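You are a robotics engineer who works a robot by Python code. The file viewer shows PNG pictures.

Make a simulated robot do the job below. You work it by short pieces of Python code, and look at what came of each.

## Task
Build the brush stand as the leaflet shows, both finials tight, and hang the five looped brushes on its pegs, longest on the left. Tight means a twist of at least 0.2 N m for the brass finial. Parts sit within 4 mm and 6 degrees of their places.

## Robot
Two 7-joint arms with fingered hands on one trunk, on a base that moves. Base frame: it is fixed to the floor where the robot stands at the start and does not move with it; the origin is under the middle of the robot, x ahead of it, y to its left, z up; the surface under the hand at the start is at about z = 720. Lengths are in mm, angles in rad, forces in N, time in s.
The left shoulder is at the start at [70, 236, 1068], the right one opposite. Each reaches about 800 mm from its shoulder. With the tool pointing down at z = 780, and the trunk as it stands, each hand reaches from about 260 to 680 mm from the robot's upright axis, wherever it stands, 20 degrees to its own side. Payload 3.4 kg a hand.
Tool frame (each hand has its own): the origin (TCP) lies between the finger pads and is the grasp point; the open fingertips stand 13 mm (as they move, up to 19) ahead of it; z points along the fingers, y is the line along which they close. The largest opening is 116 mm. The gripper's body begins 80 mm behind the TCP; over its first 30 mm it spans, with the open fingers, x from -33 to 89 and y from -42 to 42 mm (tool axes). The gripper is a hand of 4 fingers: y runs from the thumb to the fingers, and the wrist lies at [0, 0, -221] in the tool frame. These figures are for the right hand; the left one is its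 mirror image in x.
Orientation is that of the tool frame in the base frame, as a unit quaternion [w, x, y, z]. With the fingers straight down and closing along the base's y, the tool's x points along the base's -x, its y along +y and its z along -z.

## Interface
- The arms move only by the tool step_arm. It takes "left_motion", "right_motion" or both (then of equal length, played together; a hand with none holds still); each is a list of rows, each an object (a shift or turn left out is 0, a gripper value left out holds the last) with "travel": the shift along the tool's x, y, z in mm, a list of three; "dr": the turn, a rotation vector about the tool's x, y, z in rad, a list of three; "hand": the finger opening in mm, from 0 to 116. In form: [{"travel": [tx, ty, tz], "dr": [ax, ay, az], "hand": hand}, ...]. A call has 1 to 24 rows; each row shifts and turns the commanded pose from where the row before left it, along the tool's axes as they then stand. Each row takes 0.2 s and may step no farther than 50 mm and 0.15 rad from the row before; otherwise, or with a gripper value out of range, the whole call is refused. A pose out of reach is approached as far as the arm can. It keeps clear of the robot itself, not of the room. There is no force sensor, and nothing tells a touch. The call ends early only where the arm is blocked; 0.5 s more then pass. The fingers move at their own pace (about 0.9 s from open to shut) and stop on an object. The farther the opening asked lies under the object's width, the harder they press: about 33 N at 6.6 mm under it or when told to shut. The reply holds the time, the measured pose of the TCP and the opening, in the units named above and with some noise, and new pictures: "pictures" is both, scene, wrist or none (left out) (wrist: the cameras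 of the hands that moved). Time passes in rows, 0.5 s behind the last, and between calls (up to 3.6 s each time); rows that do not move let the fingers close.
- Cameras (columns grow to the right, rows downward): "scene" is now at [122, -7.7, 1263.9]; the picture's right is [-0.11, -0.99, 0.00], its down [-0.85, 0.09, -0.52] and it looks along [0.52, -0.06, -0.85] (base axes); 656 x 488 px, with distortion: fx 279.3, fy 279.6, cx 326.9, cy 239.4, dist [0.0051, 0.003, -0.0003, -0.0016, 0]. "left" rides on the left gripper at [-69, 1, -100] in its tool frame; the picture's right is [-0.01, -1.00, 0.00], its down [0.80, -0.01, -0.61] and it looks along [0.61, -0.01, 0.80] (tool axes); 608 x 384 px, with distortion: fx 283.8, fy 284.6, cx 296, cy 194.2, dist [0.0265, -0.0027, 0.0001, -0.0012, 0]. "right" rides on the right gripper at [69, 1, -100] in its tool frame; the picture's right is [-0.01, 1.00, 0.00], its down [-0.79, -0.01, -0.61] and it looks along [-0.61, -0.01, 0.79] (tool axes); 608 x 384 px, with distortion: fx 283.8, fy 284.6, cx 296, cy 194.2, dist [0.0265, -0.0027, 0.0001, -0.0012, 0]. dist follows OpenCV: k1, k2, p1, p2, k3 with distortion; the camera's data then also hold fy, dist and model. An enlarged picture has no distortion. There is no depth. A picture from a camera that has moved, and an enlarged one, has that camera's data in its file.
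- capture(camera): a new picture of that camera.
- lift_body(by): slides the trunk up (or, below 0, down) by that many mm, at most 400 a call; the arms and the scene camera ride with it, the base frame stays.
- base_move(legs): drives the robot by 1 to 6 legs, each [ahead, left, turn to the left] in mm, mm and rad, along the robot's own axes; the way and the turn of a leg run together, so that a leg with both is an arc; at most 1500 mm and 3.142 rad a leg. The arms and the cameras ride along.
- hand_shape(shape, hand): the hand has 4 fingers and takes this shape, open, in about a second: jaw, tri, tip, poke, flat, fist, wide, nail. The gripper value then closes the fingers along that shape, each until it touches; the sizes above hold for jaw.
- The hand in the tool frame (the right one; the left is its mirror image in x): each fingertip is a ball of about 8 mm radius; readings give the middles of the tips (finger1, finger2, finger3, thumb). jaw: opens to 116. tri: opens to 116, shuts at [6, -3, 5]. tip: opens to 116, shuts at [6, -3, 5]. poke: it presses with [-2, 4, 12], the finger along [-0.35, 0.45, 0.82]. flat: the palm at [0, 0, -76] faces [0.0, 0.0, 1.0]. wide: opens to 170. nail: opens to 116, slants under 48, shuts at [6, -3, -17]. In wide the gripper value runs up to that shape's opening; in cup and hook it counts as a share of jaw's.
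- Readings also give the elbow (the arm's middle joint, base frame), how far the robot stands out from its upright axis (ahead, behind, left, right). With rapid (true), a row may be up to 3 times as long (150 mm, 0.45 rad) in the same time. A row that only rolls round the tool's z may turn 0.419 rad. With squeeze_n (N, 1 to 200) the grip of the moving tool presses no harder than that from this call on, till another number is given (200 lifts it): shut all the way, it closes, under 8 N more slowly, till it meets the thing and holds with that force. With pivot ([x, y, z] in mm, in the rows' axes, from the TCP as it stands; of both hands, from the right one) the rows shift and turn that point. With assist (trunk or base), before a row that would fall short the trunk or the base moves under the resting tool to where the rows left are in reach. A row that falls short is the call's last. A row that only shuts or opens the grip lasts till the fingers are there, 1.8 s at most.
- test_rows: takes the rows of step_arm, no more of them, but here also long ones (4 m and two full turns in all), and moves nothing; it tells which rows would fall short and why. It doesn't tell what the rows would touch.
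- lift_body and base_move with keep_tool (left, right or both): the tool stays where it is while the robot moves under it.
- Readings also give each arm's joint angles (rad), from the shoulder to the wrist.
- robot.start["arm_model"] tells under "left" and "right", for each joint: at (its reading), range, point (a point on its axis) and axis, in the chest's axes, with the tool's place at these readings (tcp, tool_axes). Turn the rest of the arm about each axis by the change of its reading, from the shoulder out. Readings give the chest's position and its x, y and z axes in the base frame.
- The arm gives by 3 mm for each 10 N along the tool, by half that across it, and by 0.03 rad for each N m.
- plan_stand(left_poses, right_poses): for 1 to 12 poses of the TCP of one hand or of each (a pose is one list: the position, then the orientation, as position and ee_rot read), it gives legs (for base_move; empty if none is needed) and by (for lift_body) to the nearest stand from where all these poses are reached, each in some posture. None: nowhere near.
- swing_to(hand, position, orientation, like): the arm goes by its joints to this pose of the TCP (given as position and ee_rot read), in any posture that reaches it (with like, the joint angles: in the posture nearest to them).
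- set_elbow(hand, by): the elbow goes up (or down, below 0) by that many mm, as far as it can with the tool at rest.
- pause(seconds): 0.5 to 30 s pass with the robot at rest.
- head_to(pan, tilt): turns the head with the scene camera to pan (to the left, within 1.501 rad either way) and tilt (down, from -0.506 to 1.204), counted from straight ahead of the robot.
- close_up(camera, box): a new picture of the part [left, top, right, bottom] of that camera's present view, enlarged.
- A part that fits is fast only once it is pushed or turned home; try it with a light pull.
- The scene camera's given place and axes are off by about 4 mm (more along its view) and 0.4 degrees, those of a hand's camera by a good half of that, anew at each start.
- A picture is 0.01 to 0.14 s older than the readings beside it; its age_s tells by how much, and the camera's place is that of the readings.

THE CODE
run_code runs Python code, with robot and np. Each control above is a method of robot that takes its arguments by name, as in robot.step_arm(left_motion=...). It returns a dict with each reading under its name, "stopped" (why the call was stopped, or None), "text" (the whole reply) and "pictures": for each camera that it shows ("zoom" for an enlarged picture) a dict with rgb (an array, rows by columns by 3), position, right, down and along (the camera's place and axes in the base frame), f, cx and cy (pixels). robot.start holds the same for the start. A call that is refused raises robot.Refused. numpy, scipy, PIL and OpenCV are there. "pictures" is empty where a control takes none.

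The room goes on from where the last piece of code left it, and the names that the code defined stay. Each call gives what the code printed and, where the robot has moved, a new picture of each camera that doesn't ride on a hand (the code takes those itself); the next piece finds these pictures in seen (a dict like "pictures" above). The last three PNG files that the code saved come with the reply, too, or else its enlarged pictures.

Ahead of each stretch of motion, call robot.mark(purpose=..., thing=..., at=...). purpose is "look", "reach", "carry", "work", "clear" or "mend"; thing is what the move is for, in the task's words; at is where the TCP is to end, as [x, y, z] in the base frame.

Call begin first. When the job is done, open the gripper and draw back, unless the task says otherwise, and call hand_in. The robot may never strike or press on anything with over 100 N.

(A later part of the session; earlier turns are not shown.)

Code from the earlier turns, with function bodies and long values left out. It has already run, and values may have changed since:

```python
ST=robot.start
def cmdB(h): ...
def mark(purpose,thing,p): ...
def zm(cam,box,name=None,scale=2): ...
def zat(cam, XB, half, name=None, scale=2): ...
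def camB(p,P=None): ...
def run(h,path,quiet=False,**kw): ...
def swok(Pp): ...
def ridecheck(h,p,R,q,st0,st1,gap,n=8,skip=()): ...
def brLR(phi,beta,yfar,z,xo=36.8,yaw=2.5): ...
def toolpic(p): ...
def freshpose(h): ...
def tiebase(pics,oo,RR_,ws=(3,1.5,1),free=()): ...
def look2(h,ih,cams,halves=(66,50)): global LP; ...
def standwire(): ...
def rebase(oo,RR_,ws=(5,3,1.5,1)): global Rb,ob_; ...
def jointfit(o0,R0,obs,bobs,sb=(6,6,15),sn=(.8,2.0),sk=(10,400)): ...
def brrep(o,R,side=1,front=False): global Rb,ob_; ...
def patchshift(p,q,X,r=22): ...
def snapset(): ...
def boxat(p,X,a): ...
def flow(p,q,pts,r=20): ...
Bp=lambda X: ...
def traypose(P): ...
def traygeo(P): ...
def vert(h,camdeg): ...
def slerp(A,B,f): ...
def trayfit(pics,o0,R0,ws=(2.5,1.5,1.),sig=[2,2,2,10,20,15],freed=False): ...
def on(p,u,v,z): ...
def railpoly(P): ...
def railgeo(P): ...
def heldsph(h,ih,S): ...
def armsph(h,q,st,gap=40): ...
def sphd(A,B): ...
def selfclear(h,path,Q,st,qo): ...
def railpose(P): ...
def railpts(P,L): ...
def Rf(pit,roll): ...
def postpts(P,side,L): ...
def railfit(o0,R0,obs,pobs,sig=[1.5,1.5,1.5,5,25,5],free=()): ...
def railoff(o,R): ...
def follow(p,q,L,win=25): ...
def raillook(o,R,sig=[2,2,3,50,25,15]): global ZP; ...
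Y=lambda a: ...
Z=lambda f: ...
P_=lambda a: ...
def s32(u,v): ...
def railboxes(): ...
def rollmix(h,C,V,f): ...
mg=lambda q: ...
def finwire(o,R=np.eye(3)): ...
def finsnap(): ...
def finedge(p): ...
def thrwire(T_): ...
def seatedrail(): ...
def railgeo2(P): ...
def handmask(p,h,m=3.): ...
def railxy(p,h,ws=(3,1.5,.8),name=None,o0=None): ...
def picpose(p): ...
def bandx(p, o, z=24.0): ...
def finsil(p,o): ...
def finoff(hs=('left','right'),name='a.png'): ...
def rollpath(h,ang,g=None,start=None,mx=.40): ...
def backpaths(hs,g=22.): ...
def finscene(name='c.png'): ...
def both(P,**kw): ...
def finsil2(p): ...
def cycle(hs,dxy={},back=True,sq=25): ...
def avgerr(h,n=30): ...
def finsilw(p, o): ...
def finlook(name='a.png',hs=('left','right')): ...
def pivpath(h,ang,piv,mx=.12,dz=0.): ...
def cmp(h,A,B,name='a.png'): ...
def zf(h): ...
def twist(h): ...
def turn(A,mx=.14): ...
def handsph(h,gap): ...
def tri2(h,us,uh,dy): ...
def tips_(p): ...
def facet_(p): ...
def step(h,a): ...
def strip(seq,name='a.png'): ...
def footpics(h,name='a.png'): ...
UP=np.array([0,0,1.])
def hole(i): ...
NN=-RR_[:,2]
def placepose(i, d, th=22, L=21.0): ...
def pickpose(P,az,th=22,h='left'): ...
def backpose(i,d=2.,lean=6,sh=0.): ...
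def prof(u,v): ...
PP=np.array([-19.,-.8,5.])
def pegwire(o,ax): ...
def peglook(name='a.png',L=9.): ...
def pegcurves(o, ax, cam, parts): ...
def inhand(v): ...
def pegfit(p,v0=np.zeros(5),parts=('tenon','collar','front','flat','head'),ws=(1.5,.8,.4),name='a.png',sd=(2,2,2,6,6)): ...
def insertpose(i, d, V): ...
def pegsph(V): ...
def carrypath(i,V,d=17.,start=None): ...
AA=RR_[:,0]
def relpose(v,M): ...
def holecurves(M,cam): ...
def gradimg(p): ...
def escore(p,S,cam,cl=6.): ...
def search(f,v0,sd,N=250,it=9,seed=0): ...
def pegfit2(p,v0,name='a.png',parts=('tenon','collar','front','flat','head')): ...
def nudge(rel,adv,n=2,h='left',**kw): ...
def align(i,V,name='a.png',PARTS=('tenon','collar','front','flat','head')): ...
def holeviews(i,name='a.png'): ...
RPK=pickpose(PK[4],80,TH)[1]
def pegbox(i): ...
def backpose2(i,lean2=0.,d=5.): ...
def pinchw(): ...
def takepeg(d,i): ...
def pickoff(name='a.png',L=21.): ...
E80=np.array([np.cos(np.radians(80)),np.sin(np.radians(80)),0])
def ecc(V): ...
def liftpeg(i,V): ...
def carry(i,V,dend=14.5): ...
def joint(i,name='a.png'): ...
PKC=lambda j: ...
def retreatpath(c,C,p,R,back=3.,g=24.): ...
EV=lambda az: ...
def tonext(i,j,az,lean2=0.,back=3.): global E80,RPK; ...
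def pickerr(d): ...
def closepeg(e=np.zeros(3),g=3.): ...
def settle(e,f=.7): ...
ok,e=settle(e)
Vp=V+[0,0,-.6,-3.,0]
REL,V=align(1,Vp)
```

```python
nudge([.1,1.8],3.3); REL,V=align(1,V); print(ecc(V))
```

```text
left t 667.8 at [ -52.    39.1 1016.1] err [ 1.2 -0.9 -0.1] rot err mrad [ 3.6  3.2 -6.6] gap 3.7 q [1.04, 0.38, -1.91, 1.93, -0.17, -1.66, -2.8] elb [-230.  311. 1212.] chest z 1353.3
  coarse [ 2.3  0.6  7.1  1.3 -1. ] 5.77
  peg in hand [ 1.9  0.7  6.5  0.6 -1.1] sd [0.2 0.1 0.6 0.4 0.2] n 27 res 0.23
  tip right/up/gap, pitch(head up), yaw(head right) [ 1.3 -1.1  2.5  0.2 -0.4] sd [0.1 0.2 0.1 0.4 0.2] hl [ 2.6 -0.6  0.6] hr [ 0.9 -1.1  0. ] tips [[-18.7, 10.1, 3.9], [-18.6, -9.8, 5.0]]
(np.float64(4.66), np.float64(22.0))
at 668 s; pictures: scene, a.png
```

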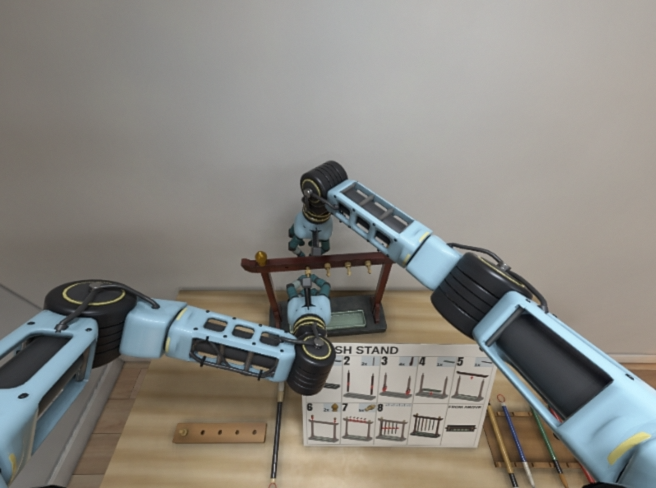

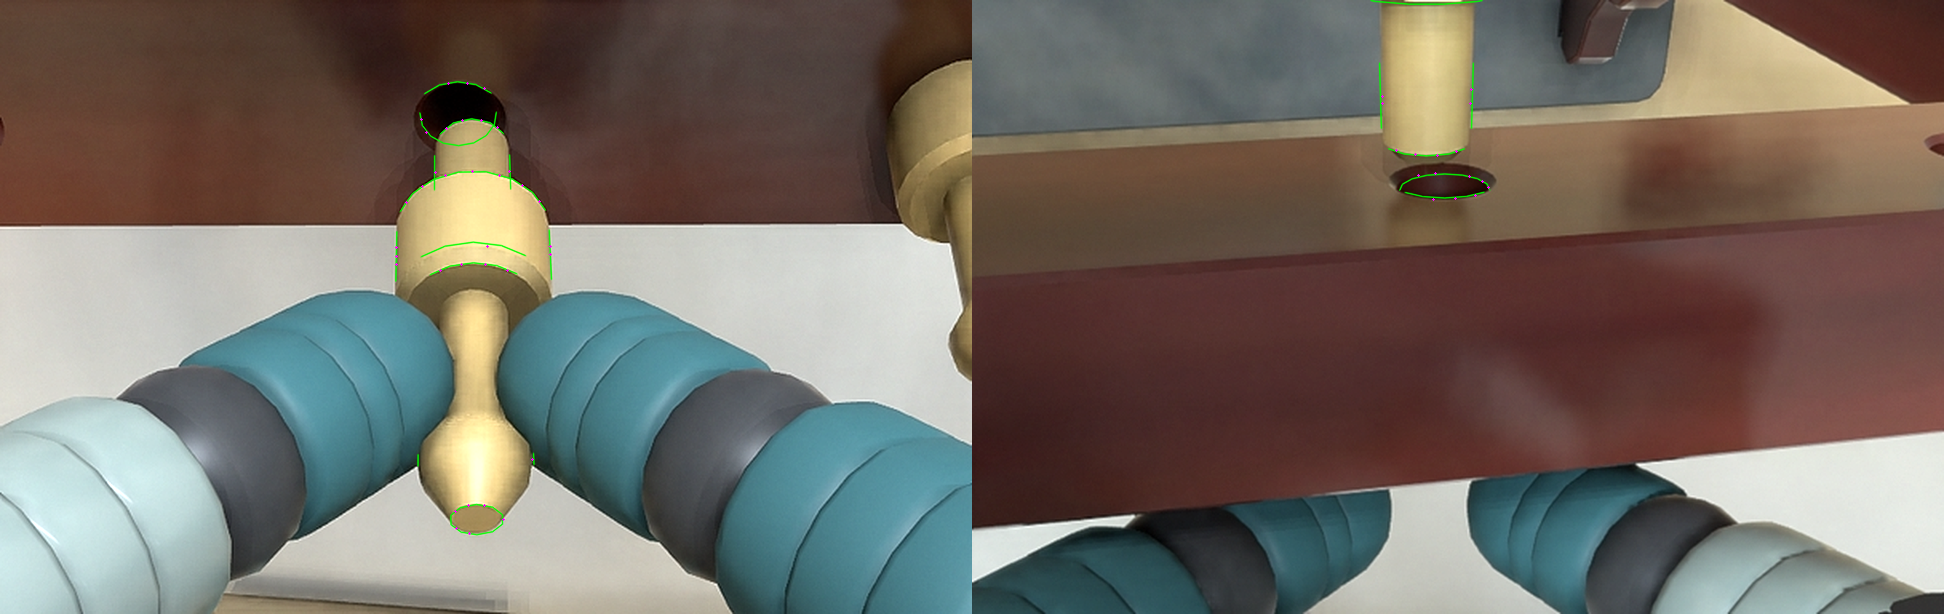

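```python
c,C=cmdB('left'); d=-AA*1.0+UP*.7; run('left',[[c+d,C,3.],[c+d+NN*2.5,C,3.],[c+d+NN*6,C,3.]]); pl,pr=holeviews(1)
```

```text
left t 668.9 at [ -44.7   41.7 1017.8] err [2.7 0.1 0.9] rot err mrad [ 3.6  3.2 -6.6] gap 3.1 q [1.05, 0.39, -1.9, 1.92, -0.16, -1.64, -2.8] elb [-228.  315. 1214.] chest z 1353.3
[[-19.6, 9.2, 4.8], [-19.1, -9.7, 4.1]]
at 669 s; pictures: scene, a.png
```

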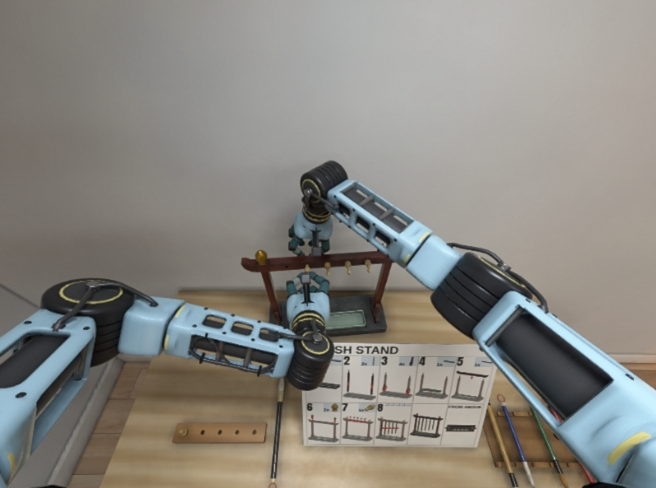

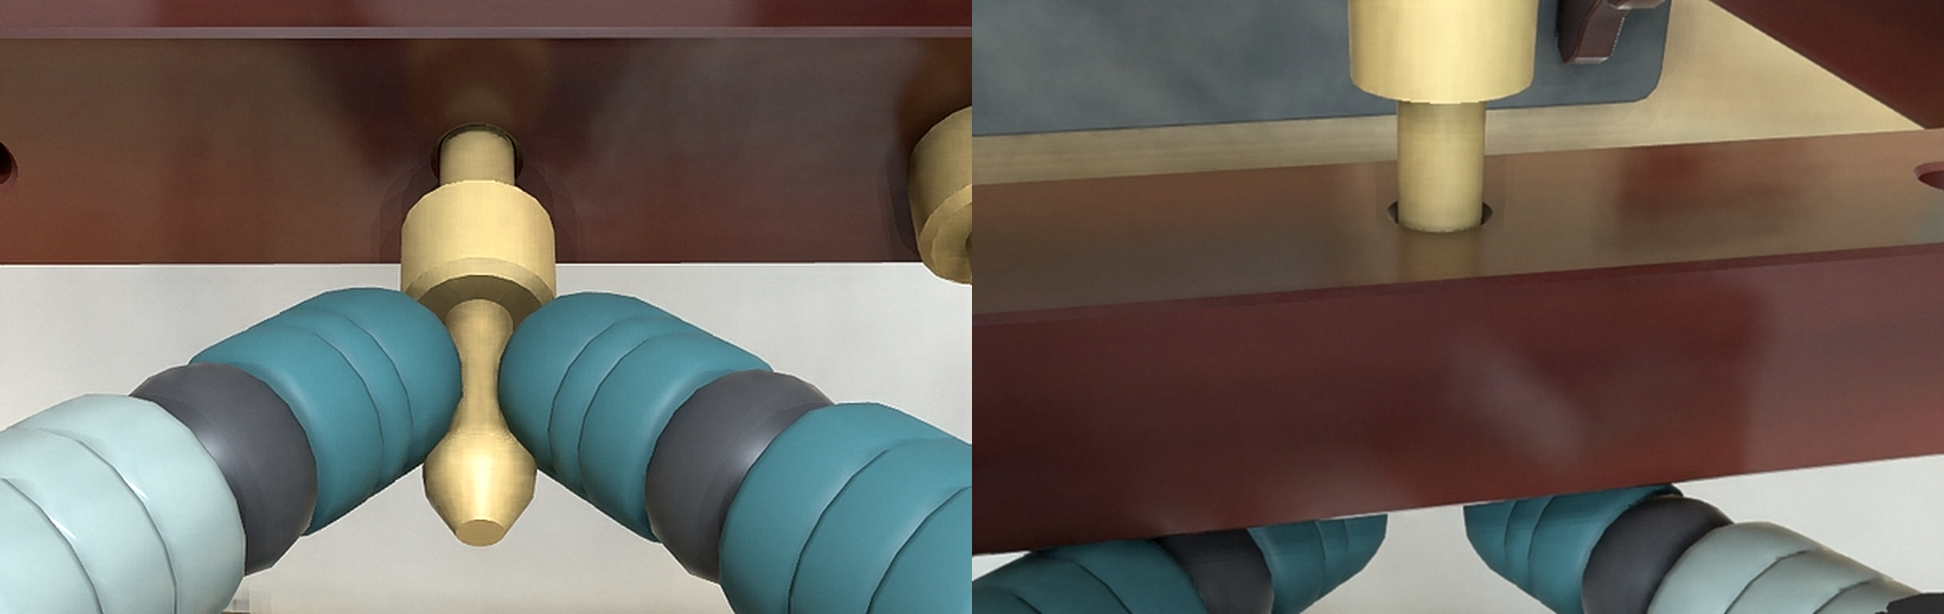

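```python
mark('work','fourth peg',insertpose(1,0,V)[0]); c,C=cmdB('left'); d=-UP*1.0; run('left',[[c+NN*k+d*f,C,3.] for k,f in ((3,.5),(7.5,1),(12,1))]); pl,pr=holeviews(1)
```

```text
left t 670.0 at [ -37.1   41.1 1016.3] err [-1.7 -1.6  0.4] rot err mrad [ 3.6  1.5 -6.7] gap 3.0 q [1.06, 0.39, -1.9, 1.9, -0.16, -1.61, -2.8] elb [-229.  314. 1218.] chest z 1354.5
[[-18.5, 9.5, 4.0], [-18.6, -9.5, 3.4]]
at 670 s; pictures: scene, a.png
```

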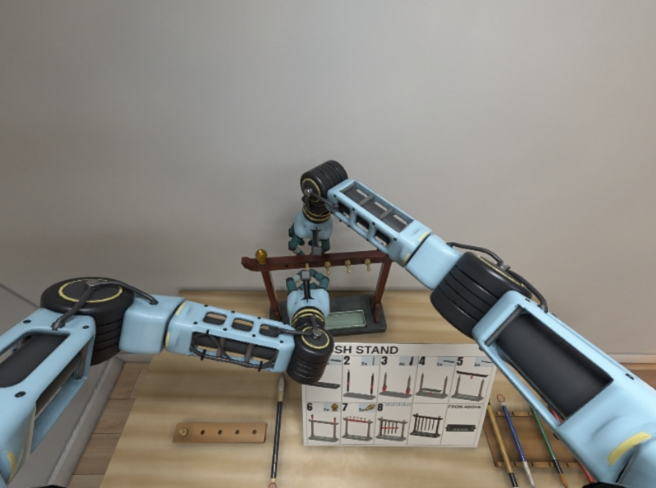

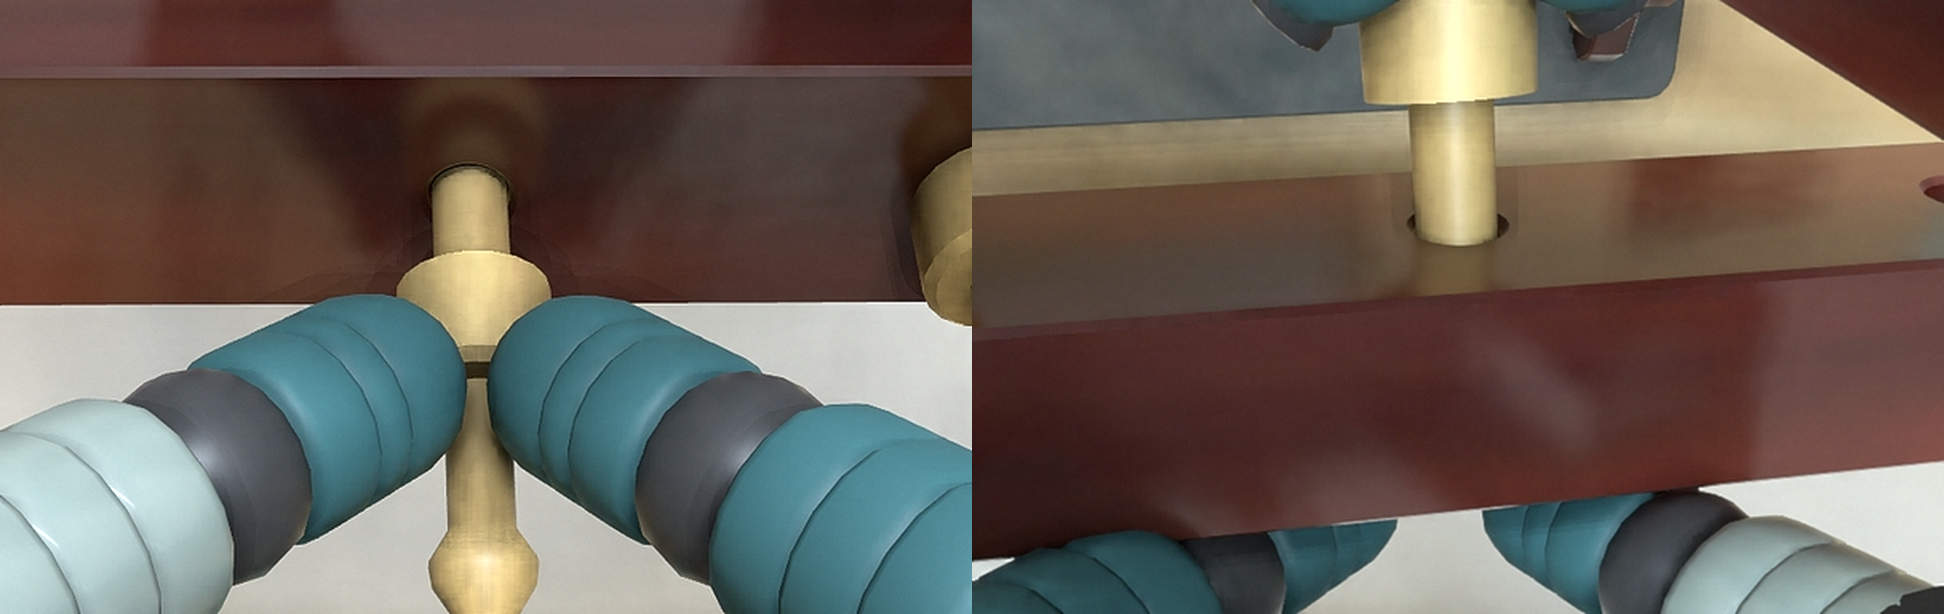

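```python
pl=zm('left',[196,70,396,196]); t,T=picpose(pl); cam=camB(pl); parts=('tenon','collar','flat','head')
def f(v): o,ax=inhand(v); return escore(pl,pegcurves(t+T@o,T@ax,cam[0],parts),cam)
v,s=max((search(f,[8,.5,3,15,-1],[2,.5,2,6,2.5],seed=k) for k in range(3)),key=lambda x:x[1]); print(v.round(1),s)
V,_=pegfit(pl,v,parts,(.6,.4),'a.png',sd=(1.5,1.5,1.5,6,6)); print(ecc(V)); o,ax=inhand(V); o=t+T@o; ax=T@ax; print('pitch',np.degrees(np.arcsin(ax[2])),'tip',o-ax*10-hole(1),'pinch',t+T@PP-hole(1))
ps=zat('scene',hole(1)-NN*15,40,'b.png'); pr=zm('right',[200,0,400,126],'c.png')
```

```text
[ 8.6  0.1  2.3 13.6 -3.3] 5.582734723127984
  peg in hand [ 8.1  0.1  1.3 11.8 -3. ] sd [0.3 0.1 0.5 0.7 0.2] n 21 res 0.4
(np.float64(7.2), np.float64(13.1))
pitch -11.742172005948232 tip [6.8 0.7 2. ] pinch [-17.1  -2.3   4.4]
at 670 s; pictures: a.png, b.png, c.png
```

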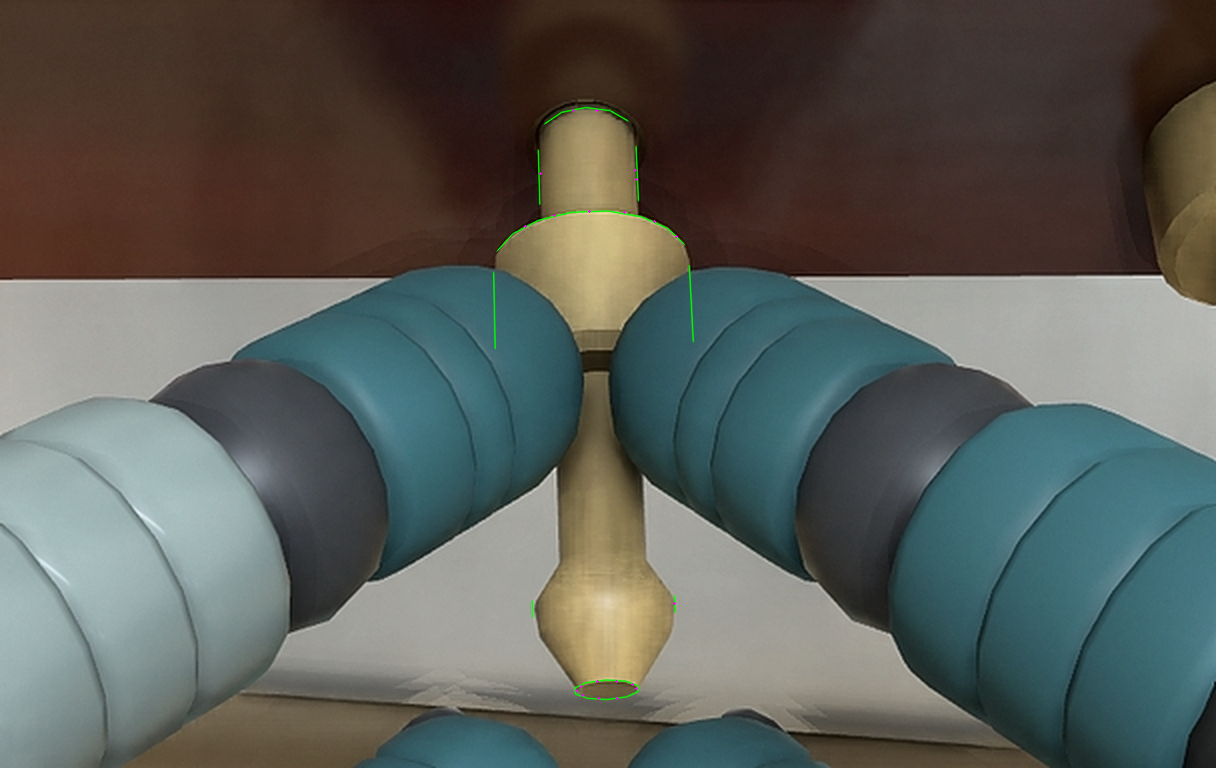

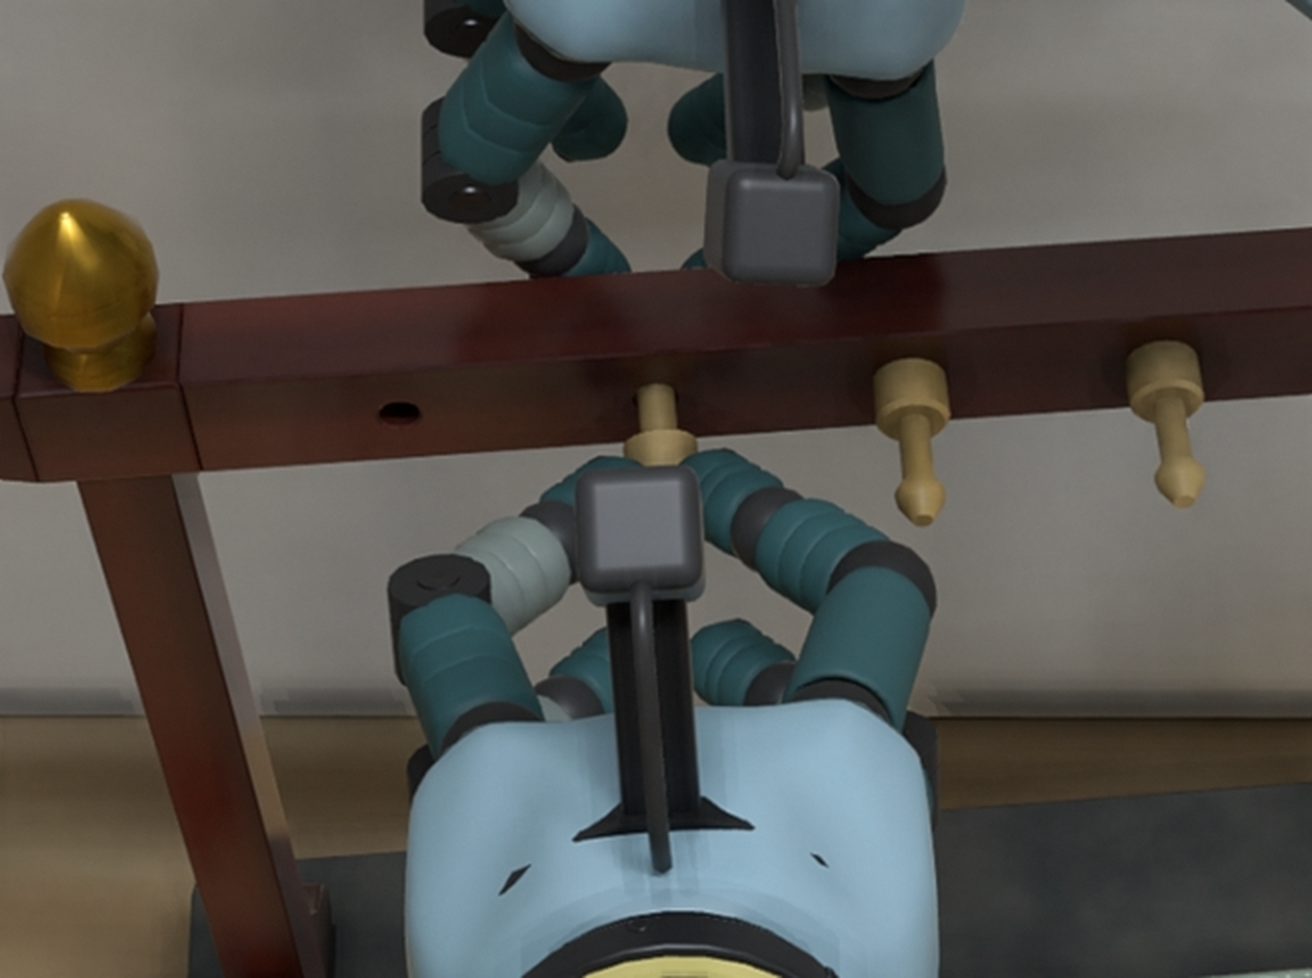

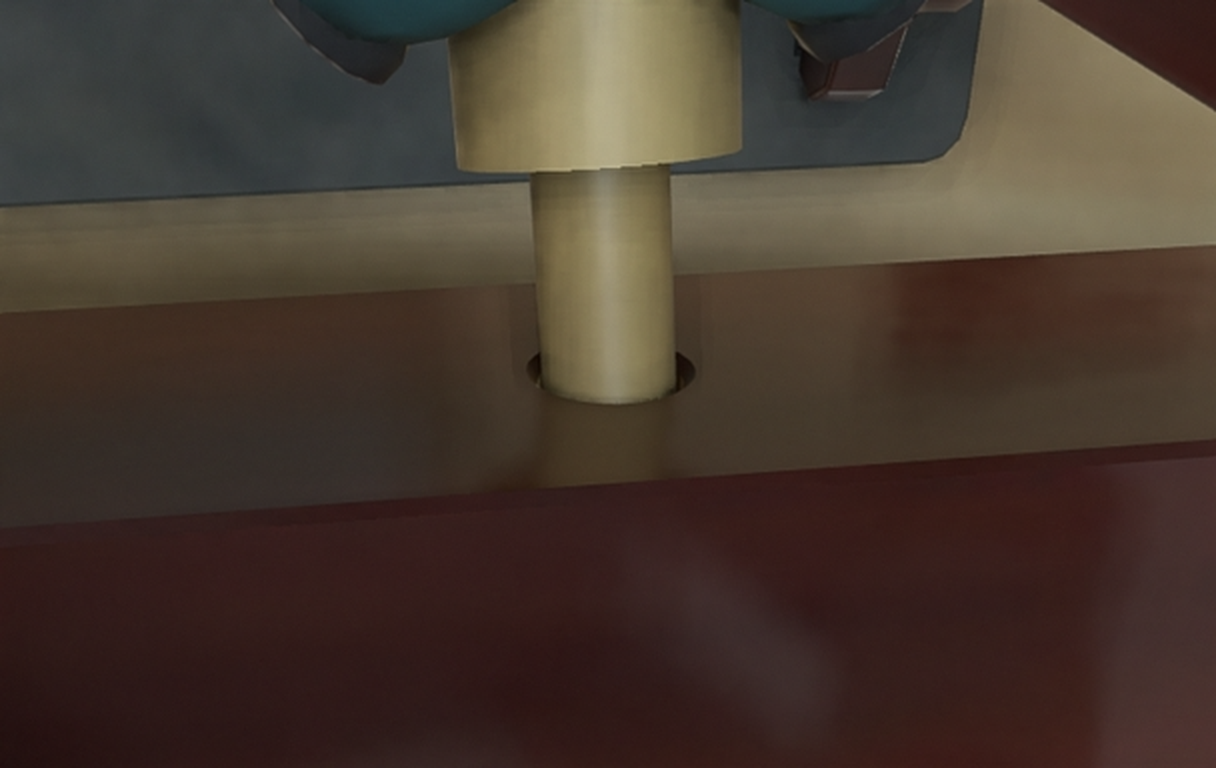

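```python
mark('mend','fourth peg',cmdB('left')[0]+[0,0,5]); c,C=cmdB('left'); run('left',[[c+UP*z+NN*k,C,3.] for z,k in ((1.5,.2),(3.,.5))]); pl,pr=holeviews(1,'b.png')
def refit(V,parts=('collar','flat','head')):
    pl=zm('left',[196,70,396,196]); t,T=picpose(pl); cam=camB(pl)
    def f(v): o,ax=inhand(v); return escore(pl,pegcurves(t+T@o,T@ax,cam[0],parts),cam)
    v,s=max((search(f,V,[1.5,.5,1.5,6,2.5],seed=k) for k in range(2)),key=lambda x:x[1]); V,_=pegfit(pl,v,parts,(.6,.4),'a.png',sd=(1.5,1.5,1.5,6,6)); o,ax=inhand(V); o=t+T@o; ax=T@ax; print(ecc(V),'pitch',np.degrees(np.arcsin(ax[2])).round(1)); return V
V=refit(V+[0,0,0,-5,0])
```

```text
left t 670.7 at [ -33.    41.2 1018.7] err [ 1.9 -1.5 -0.2] rot err mrad [ 4.2  1.5 -3.9] gap 2.4 q [1.07, 0.39, -1.89, 1.9, -0.15, -1.61, -2.81] elb [-227.  311. 1219.] chest z 1353.7
[[-19.6, 10.5, 4.8], [-19.2, -10.3, 4.8]]
  peg in hand [9.4 0.1 0.4 8.7 6.1] sd [0.6 0.1 1.  1.8 0.7] n 6 res 0.18
(np.float64(7.98), np.float64(11.9)) pitch -8.8
at 671 s; pictures: scene, b.png, a.png
```

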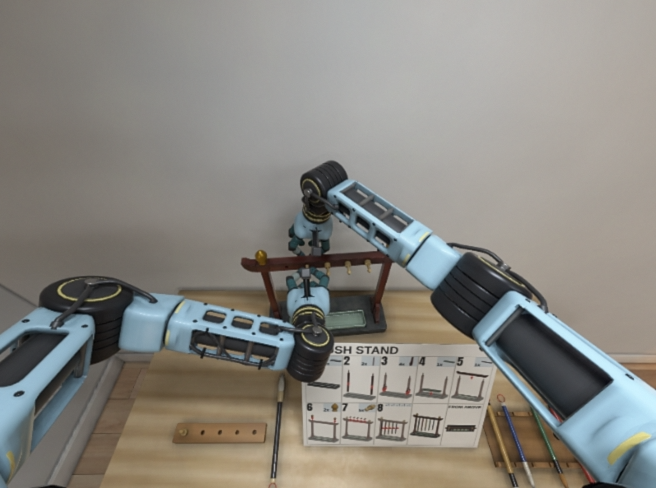

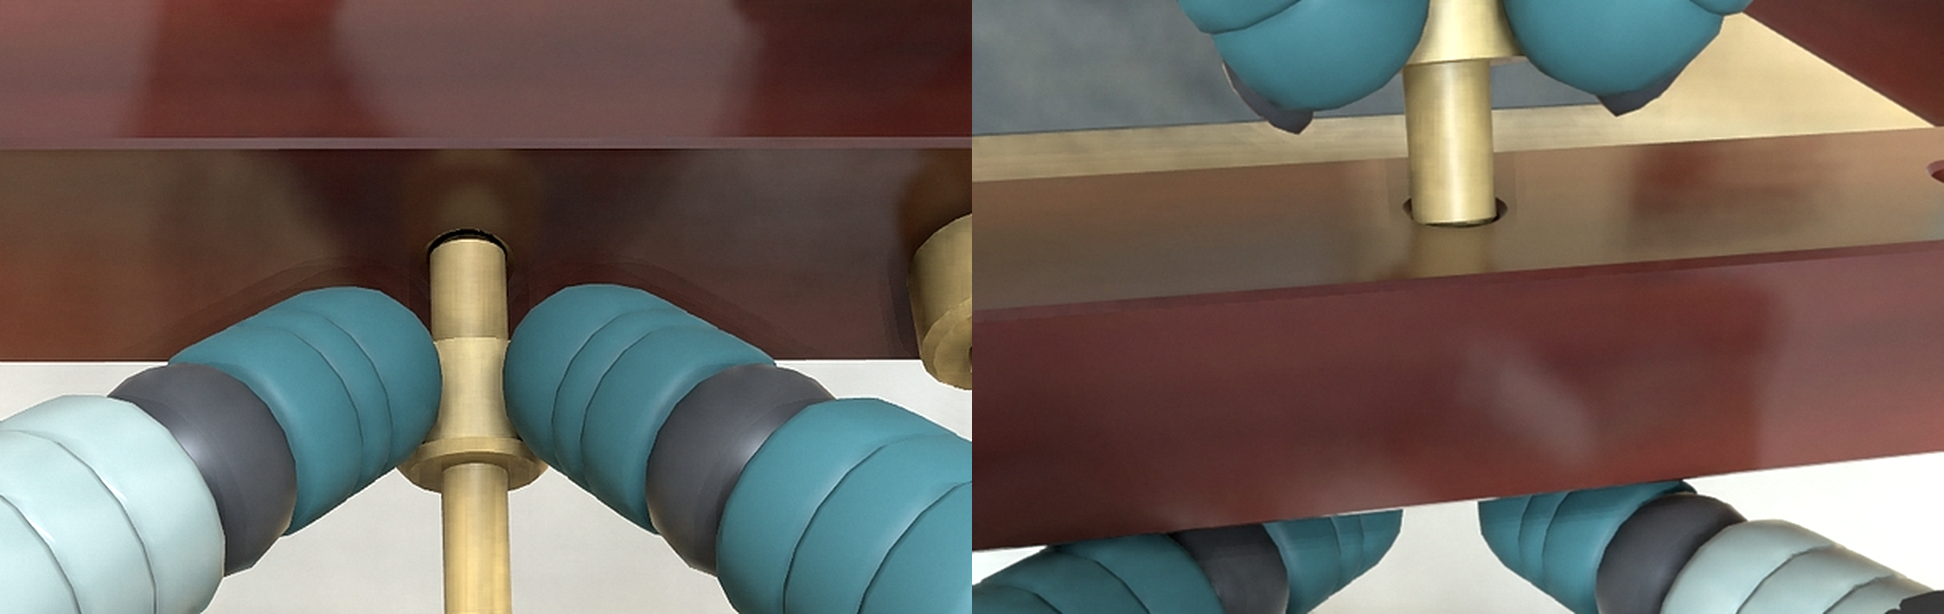

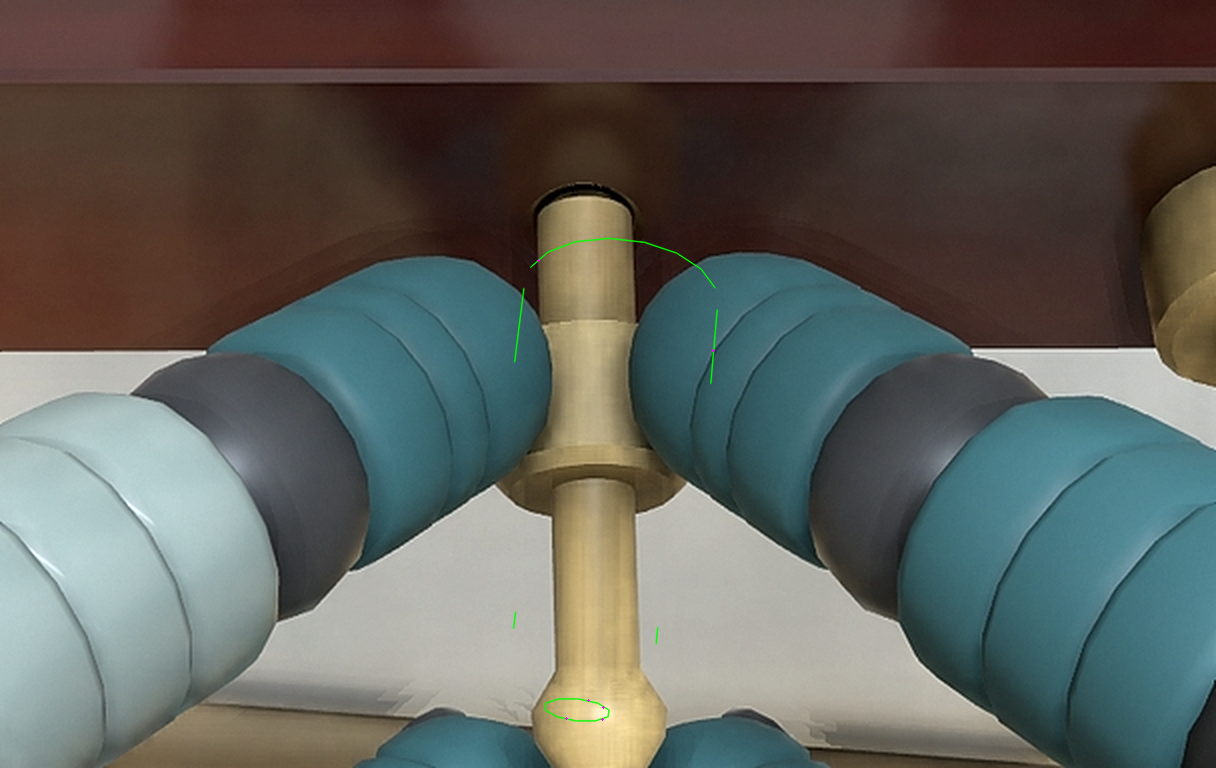

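```python
pl=zm('left',[176,90,416,242],'a.png'); ps=zat('scene',hole(1)-NN*15,40,'b.png'); pr=zm('right',[200,0,400,126],'c.png'); print(ST['time'],ST['left_fingertips'])
```

```text
670.7 [[-19.6, 10.5, 4.8], [18.9, 10.0, 5.1], [19.4, -9.8, 5.3], [-19.2, -10.3, 4.8]]
at 671 s; pictures: a.png, b.png, c.png
```

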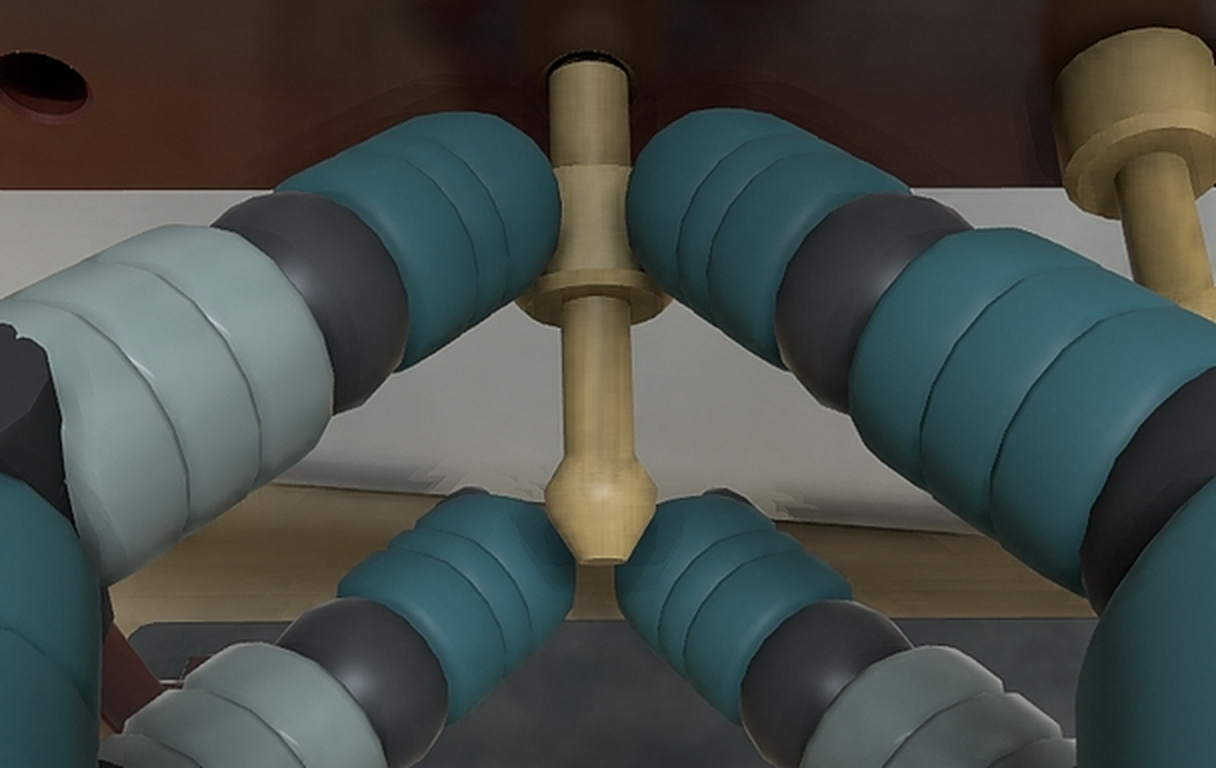

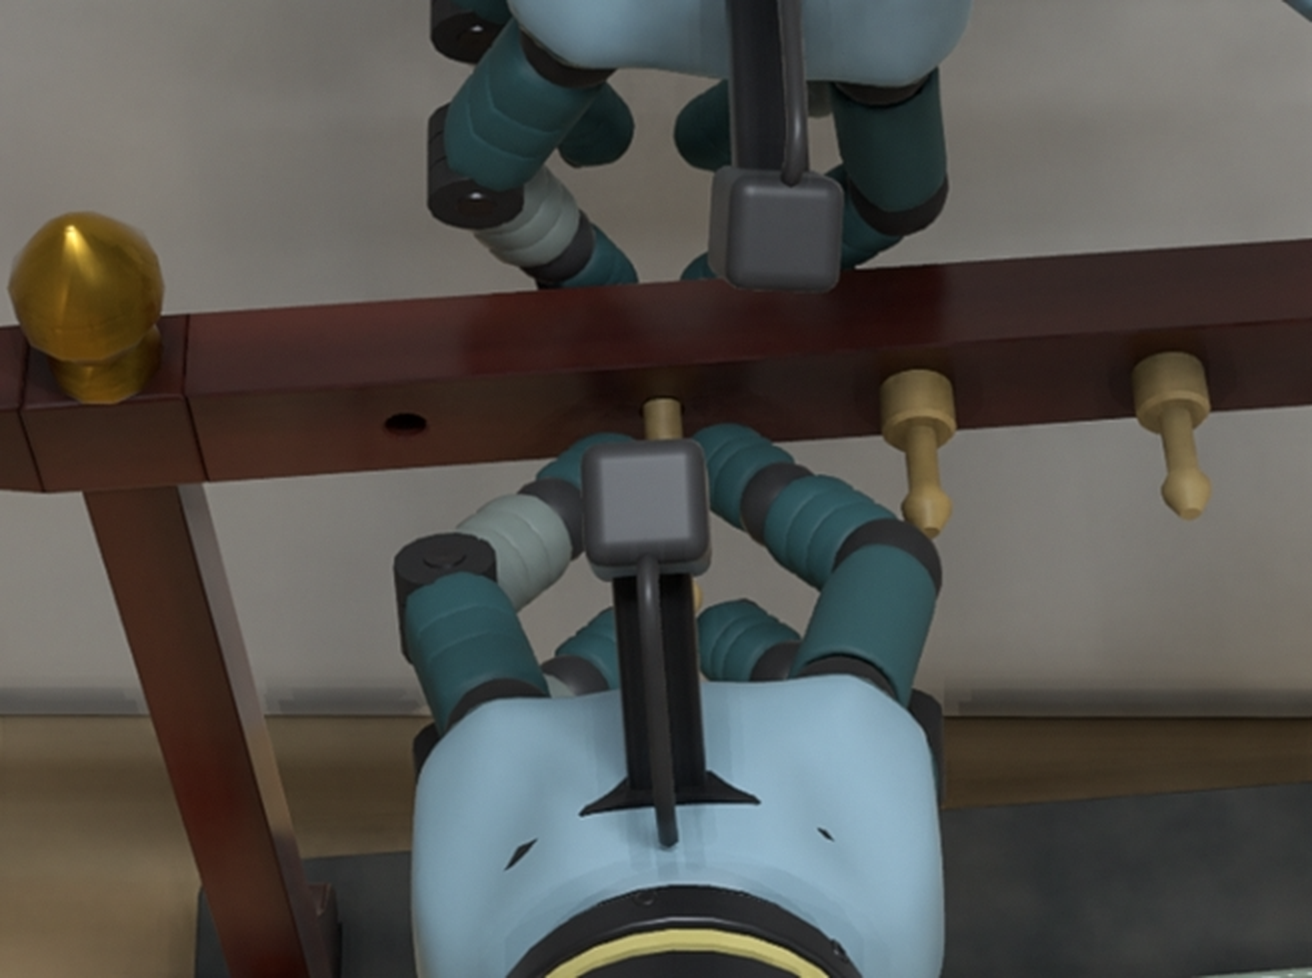

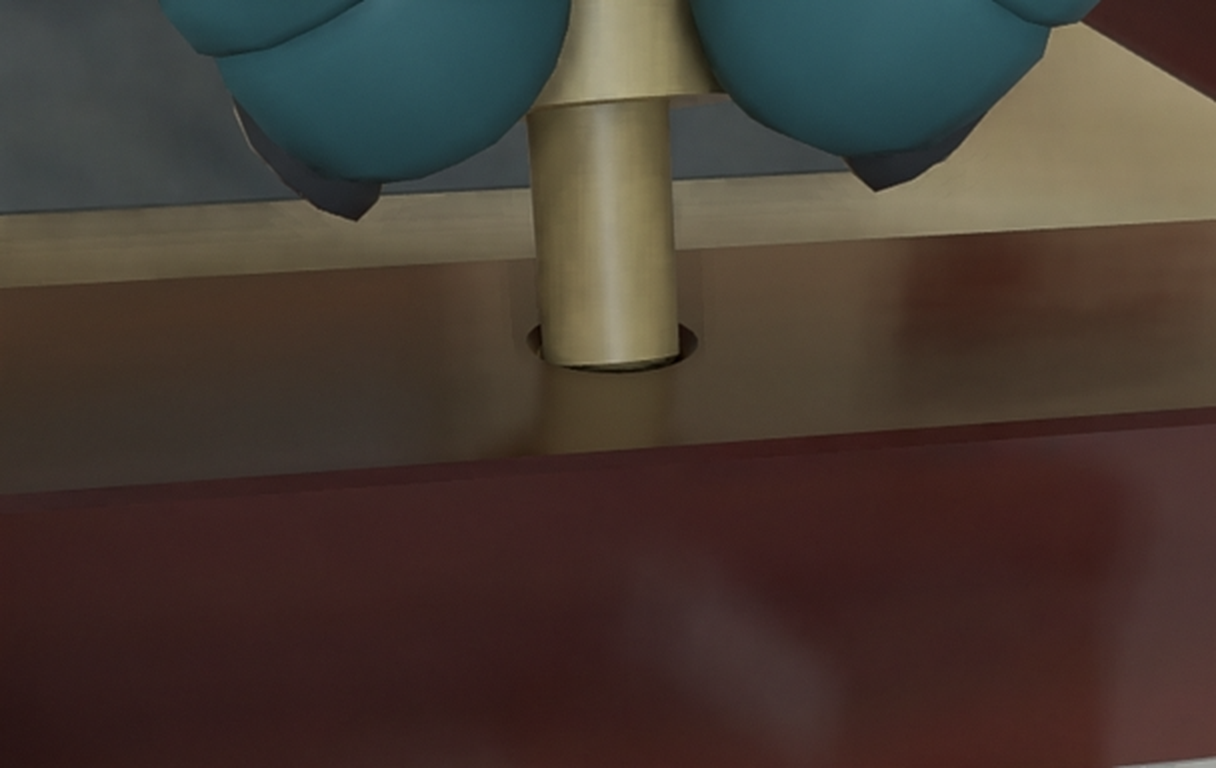

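```python
t,T=picpose(pl); cam=camB(pl); parts=('front','flat','head','tenon')
def f(v): o,ax=inhand(v); return escore(pl,pegcurves(t+T@o,T@ax,cam[0],parts),cam)
v,s=max((search(f,[17,.3,2,24,-2],[3,.5,3,5,2.],seed=k) for k in range(4)),key=lambda x:x[1]); print(v.round(1),s)
V,_=pegfit(pl,v,parts,(.6,.4),'a.png',sd=(2.5,1.5,2.5,6,6)); print(ecc(V)); o,ax=inhand(V); oB=t+T@o; axB=T@ax; print('pitch',np.degrees(np.arcsin(axB[2])))
tip=oB-axB*10
def rl(X): d=X-tip; return np.array([d@NN,d@AA,d[2]]).round(1)
PPt=PP+[1.6,0,.8]
print('tip-hole',(tip-hole(1)).round(1),'collar',rl(oB+axB*5),'neck',rl(oB+axB*17),'head',rl(oB+axB*26.3),'flat',rl(oB+axB*32),'upper',rl(t+T@PPt),'lower',rl(t+T@(PPt+[38,0,0])))
```

```text
[16.4  0.3  1.6 23.3 -3.8] 5.9950496859242435
  peg in hand [16.2  0.4  1.2 22.6 -3.5] sd [0.2 0.1 0.3 0.6 0.3] n 19 res 0.43
(np.float64(11.6), np.float64(5.7))
pitch -22.54596255488781
tip-hole [ 5.2 -0.1  1.4] collar [-13.9   0.3  -5.8] neck [-24.9   0.5 -10.4] head [-33.5   0.7 -13.9] flat [-38.8   0.8 -16.1] upper [-18.9   1.1   2.9] lower [-35.6   0.5 -31.2]
at 671 s; pictures: a.png
```

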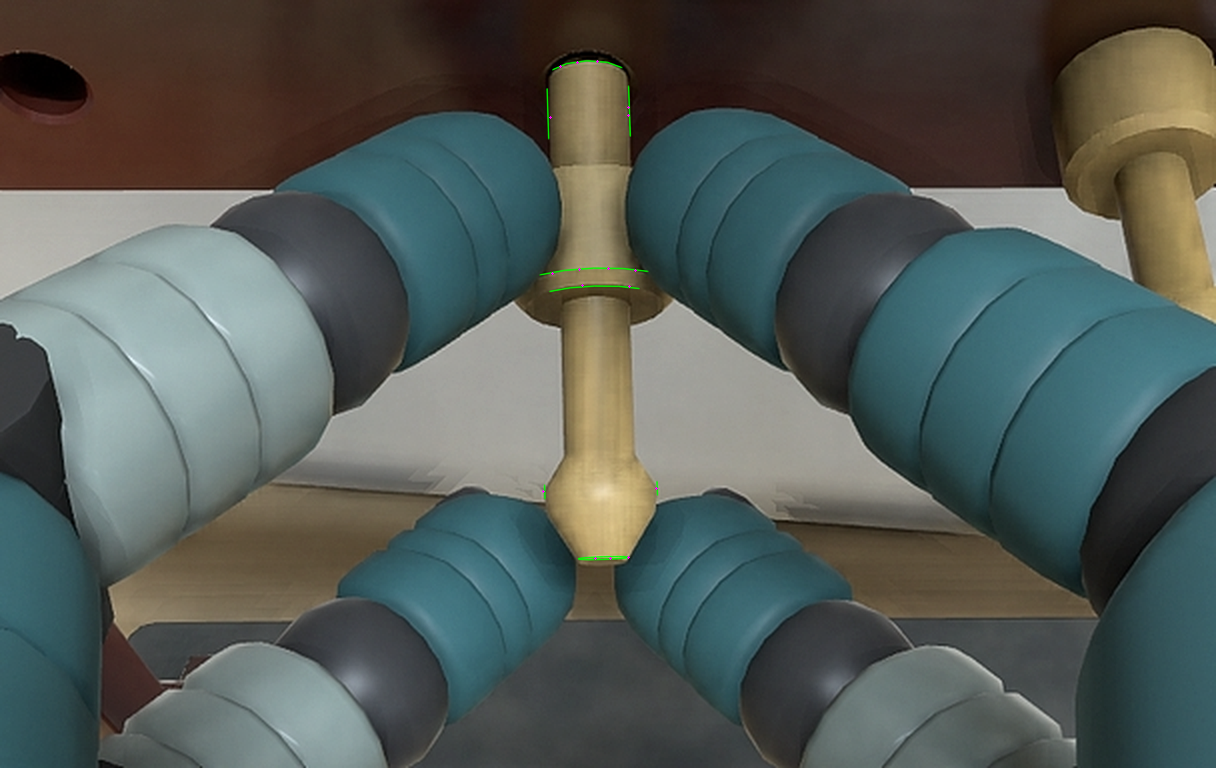

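```python
c,C=cmdB('left'); mark('mend','fourth peg',c+UP*7.3); run('left',[[c+UP*7.3,C,3.]])
pl=zm('left',[176,110,416,262],'a.png'); pr=zm('right',[200,0,400,126],'c.png'); print(ST['left_fingertips'])
```

```text
left t 671.4 at [ -33.1   42.3 1024.6] err [ 1.8 -0.5 -1.6] rot err mrad [ 5.3  3.2 -5.5] gap 2.5 q [1.11, 0.39, -1.91, 1.92, -0.11, -1.62, -2.8] elb [-221.  310. 1227.] chest z 1351.6
[[-19.6, 9.1, 4.9], [18.9, 10.0, 5.1], [19.4, -9.8, 5.3], [-17.7, -9.1, 4.9]]
at 671 s; pictures: scene, a.png, c.png
```

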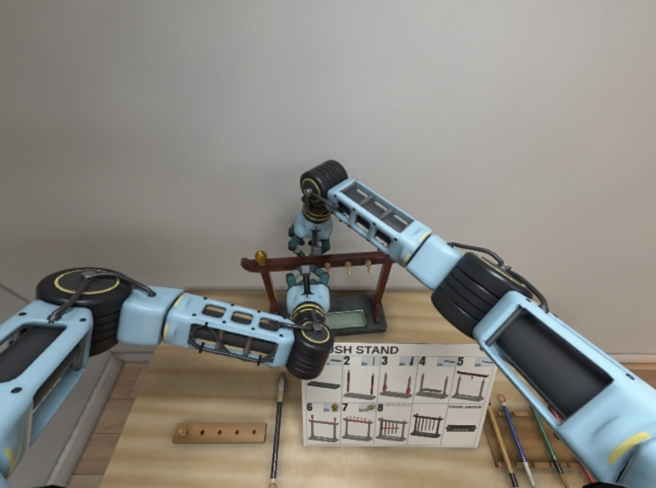

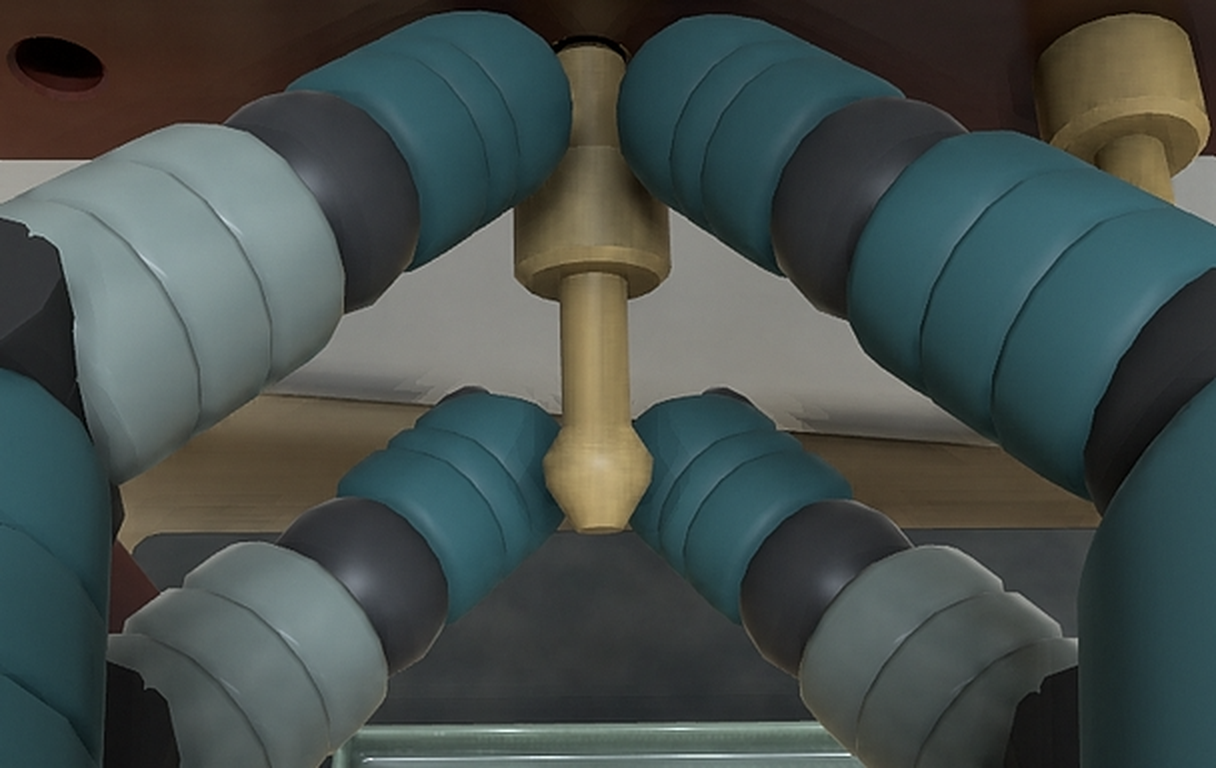

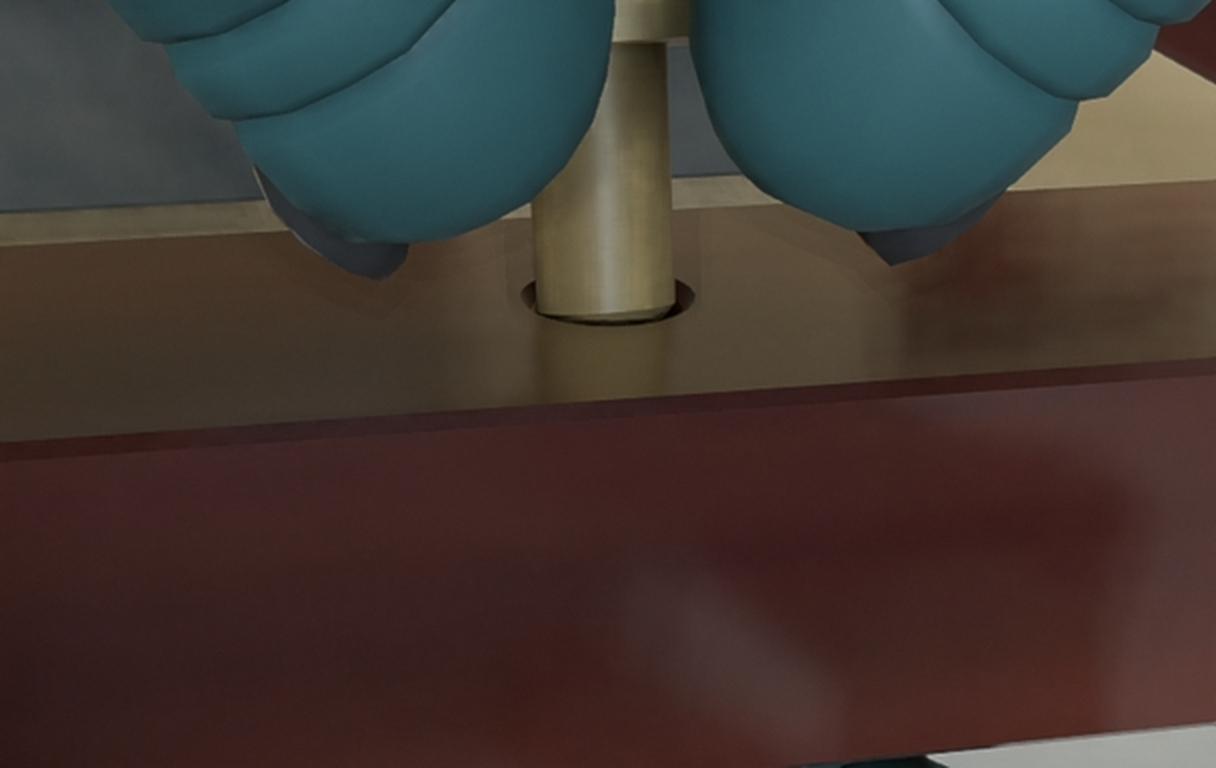

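```python
def hangfit(pl,v0,parts=('front','flat','head','collar'),name='a.png'):
    global tip
    t,T=picpose(pl); cam=camB(pl)
    def f(v): o,ax=inhand(v); return escore(pl,pegcurves(t+T@o,T@ax,cam[0],parts),cam)
    v,s=max((search(f,v0,[3,.5,3,5,2.],seed=k) for k in range(4)),key=lambda x:x[1]); print(v.round(1),s)
    V,_=pegfit(pl,v,parts,(.6,.4),name,sd=(2.5,1.5,2.5,6,6)); o,ax=inhand(V); oB=t+T@o; axB=T@ax; tip=oB-axB*10; print(ecc(V),'pitch',np.degrees(np.arcsin(axB[2])).round(1))
    print('tip-hole',(tip-hole(1)).round(1),'collar',rl(oB+axB*5),'neck',rl(oB+axB*17),'head',rl(oB+axB*26.3),'upper',rl(t+T@PPt),'lower',rl(t+T@(PPt+[38,0,0]))); return V
V=hangfit(pl,[23,0,2,24,-2])
```

```text
[27.2  0.6  4.3 18.2 -2.6] 4.995901345231468
  peg in hand [26.4  0.6  3.8 24.3 -3.3] sd [0.6 0.1 0.7 1.5 0.6] n 15 res 0.48
(np.float64(19.76), np.float64(-0.9)) pitch -24.2
tip-hole [ 3.2  0.1 -1.2] collar [-13.7   0.2  -6.1] neck [-24.6   0.3 -11.1] head [-33.1   0.5 -14.9] upper [-16.4   1.2  12.5] lower [-33.2   0.6 -21.6]
at 671 s; pictures: a.png
```

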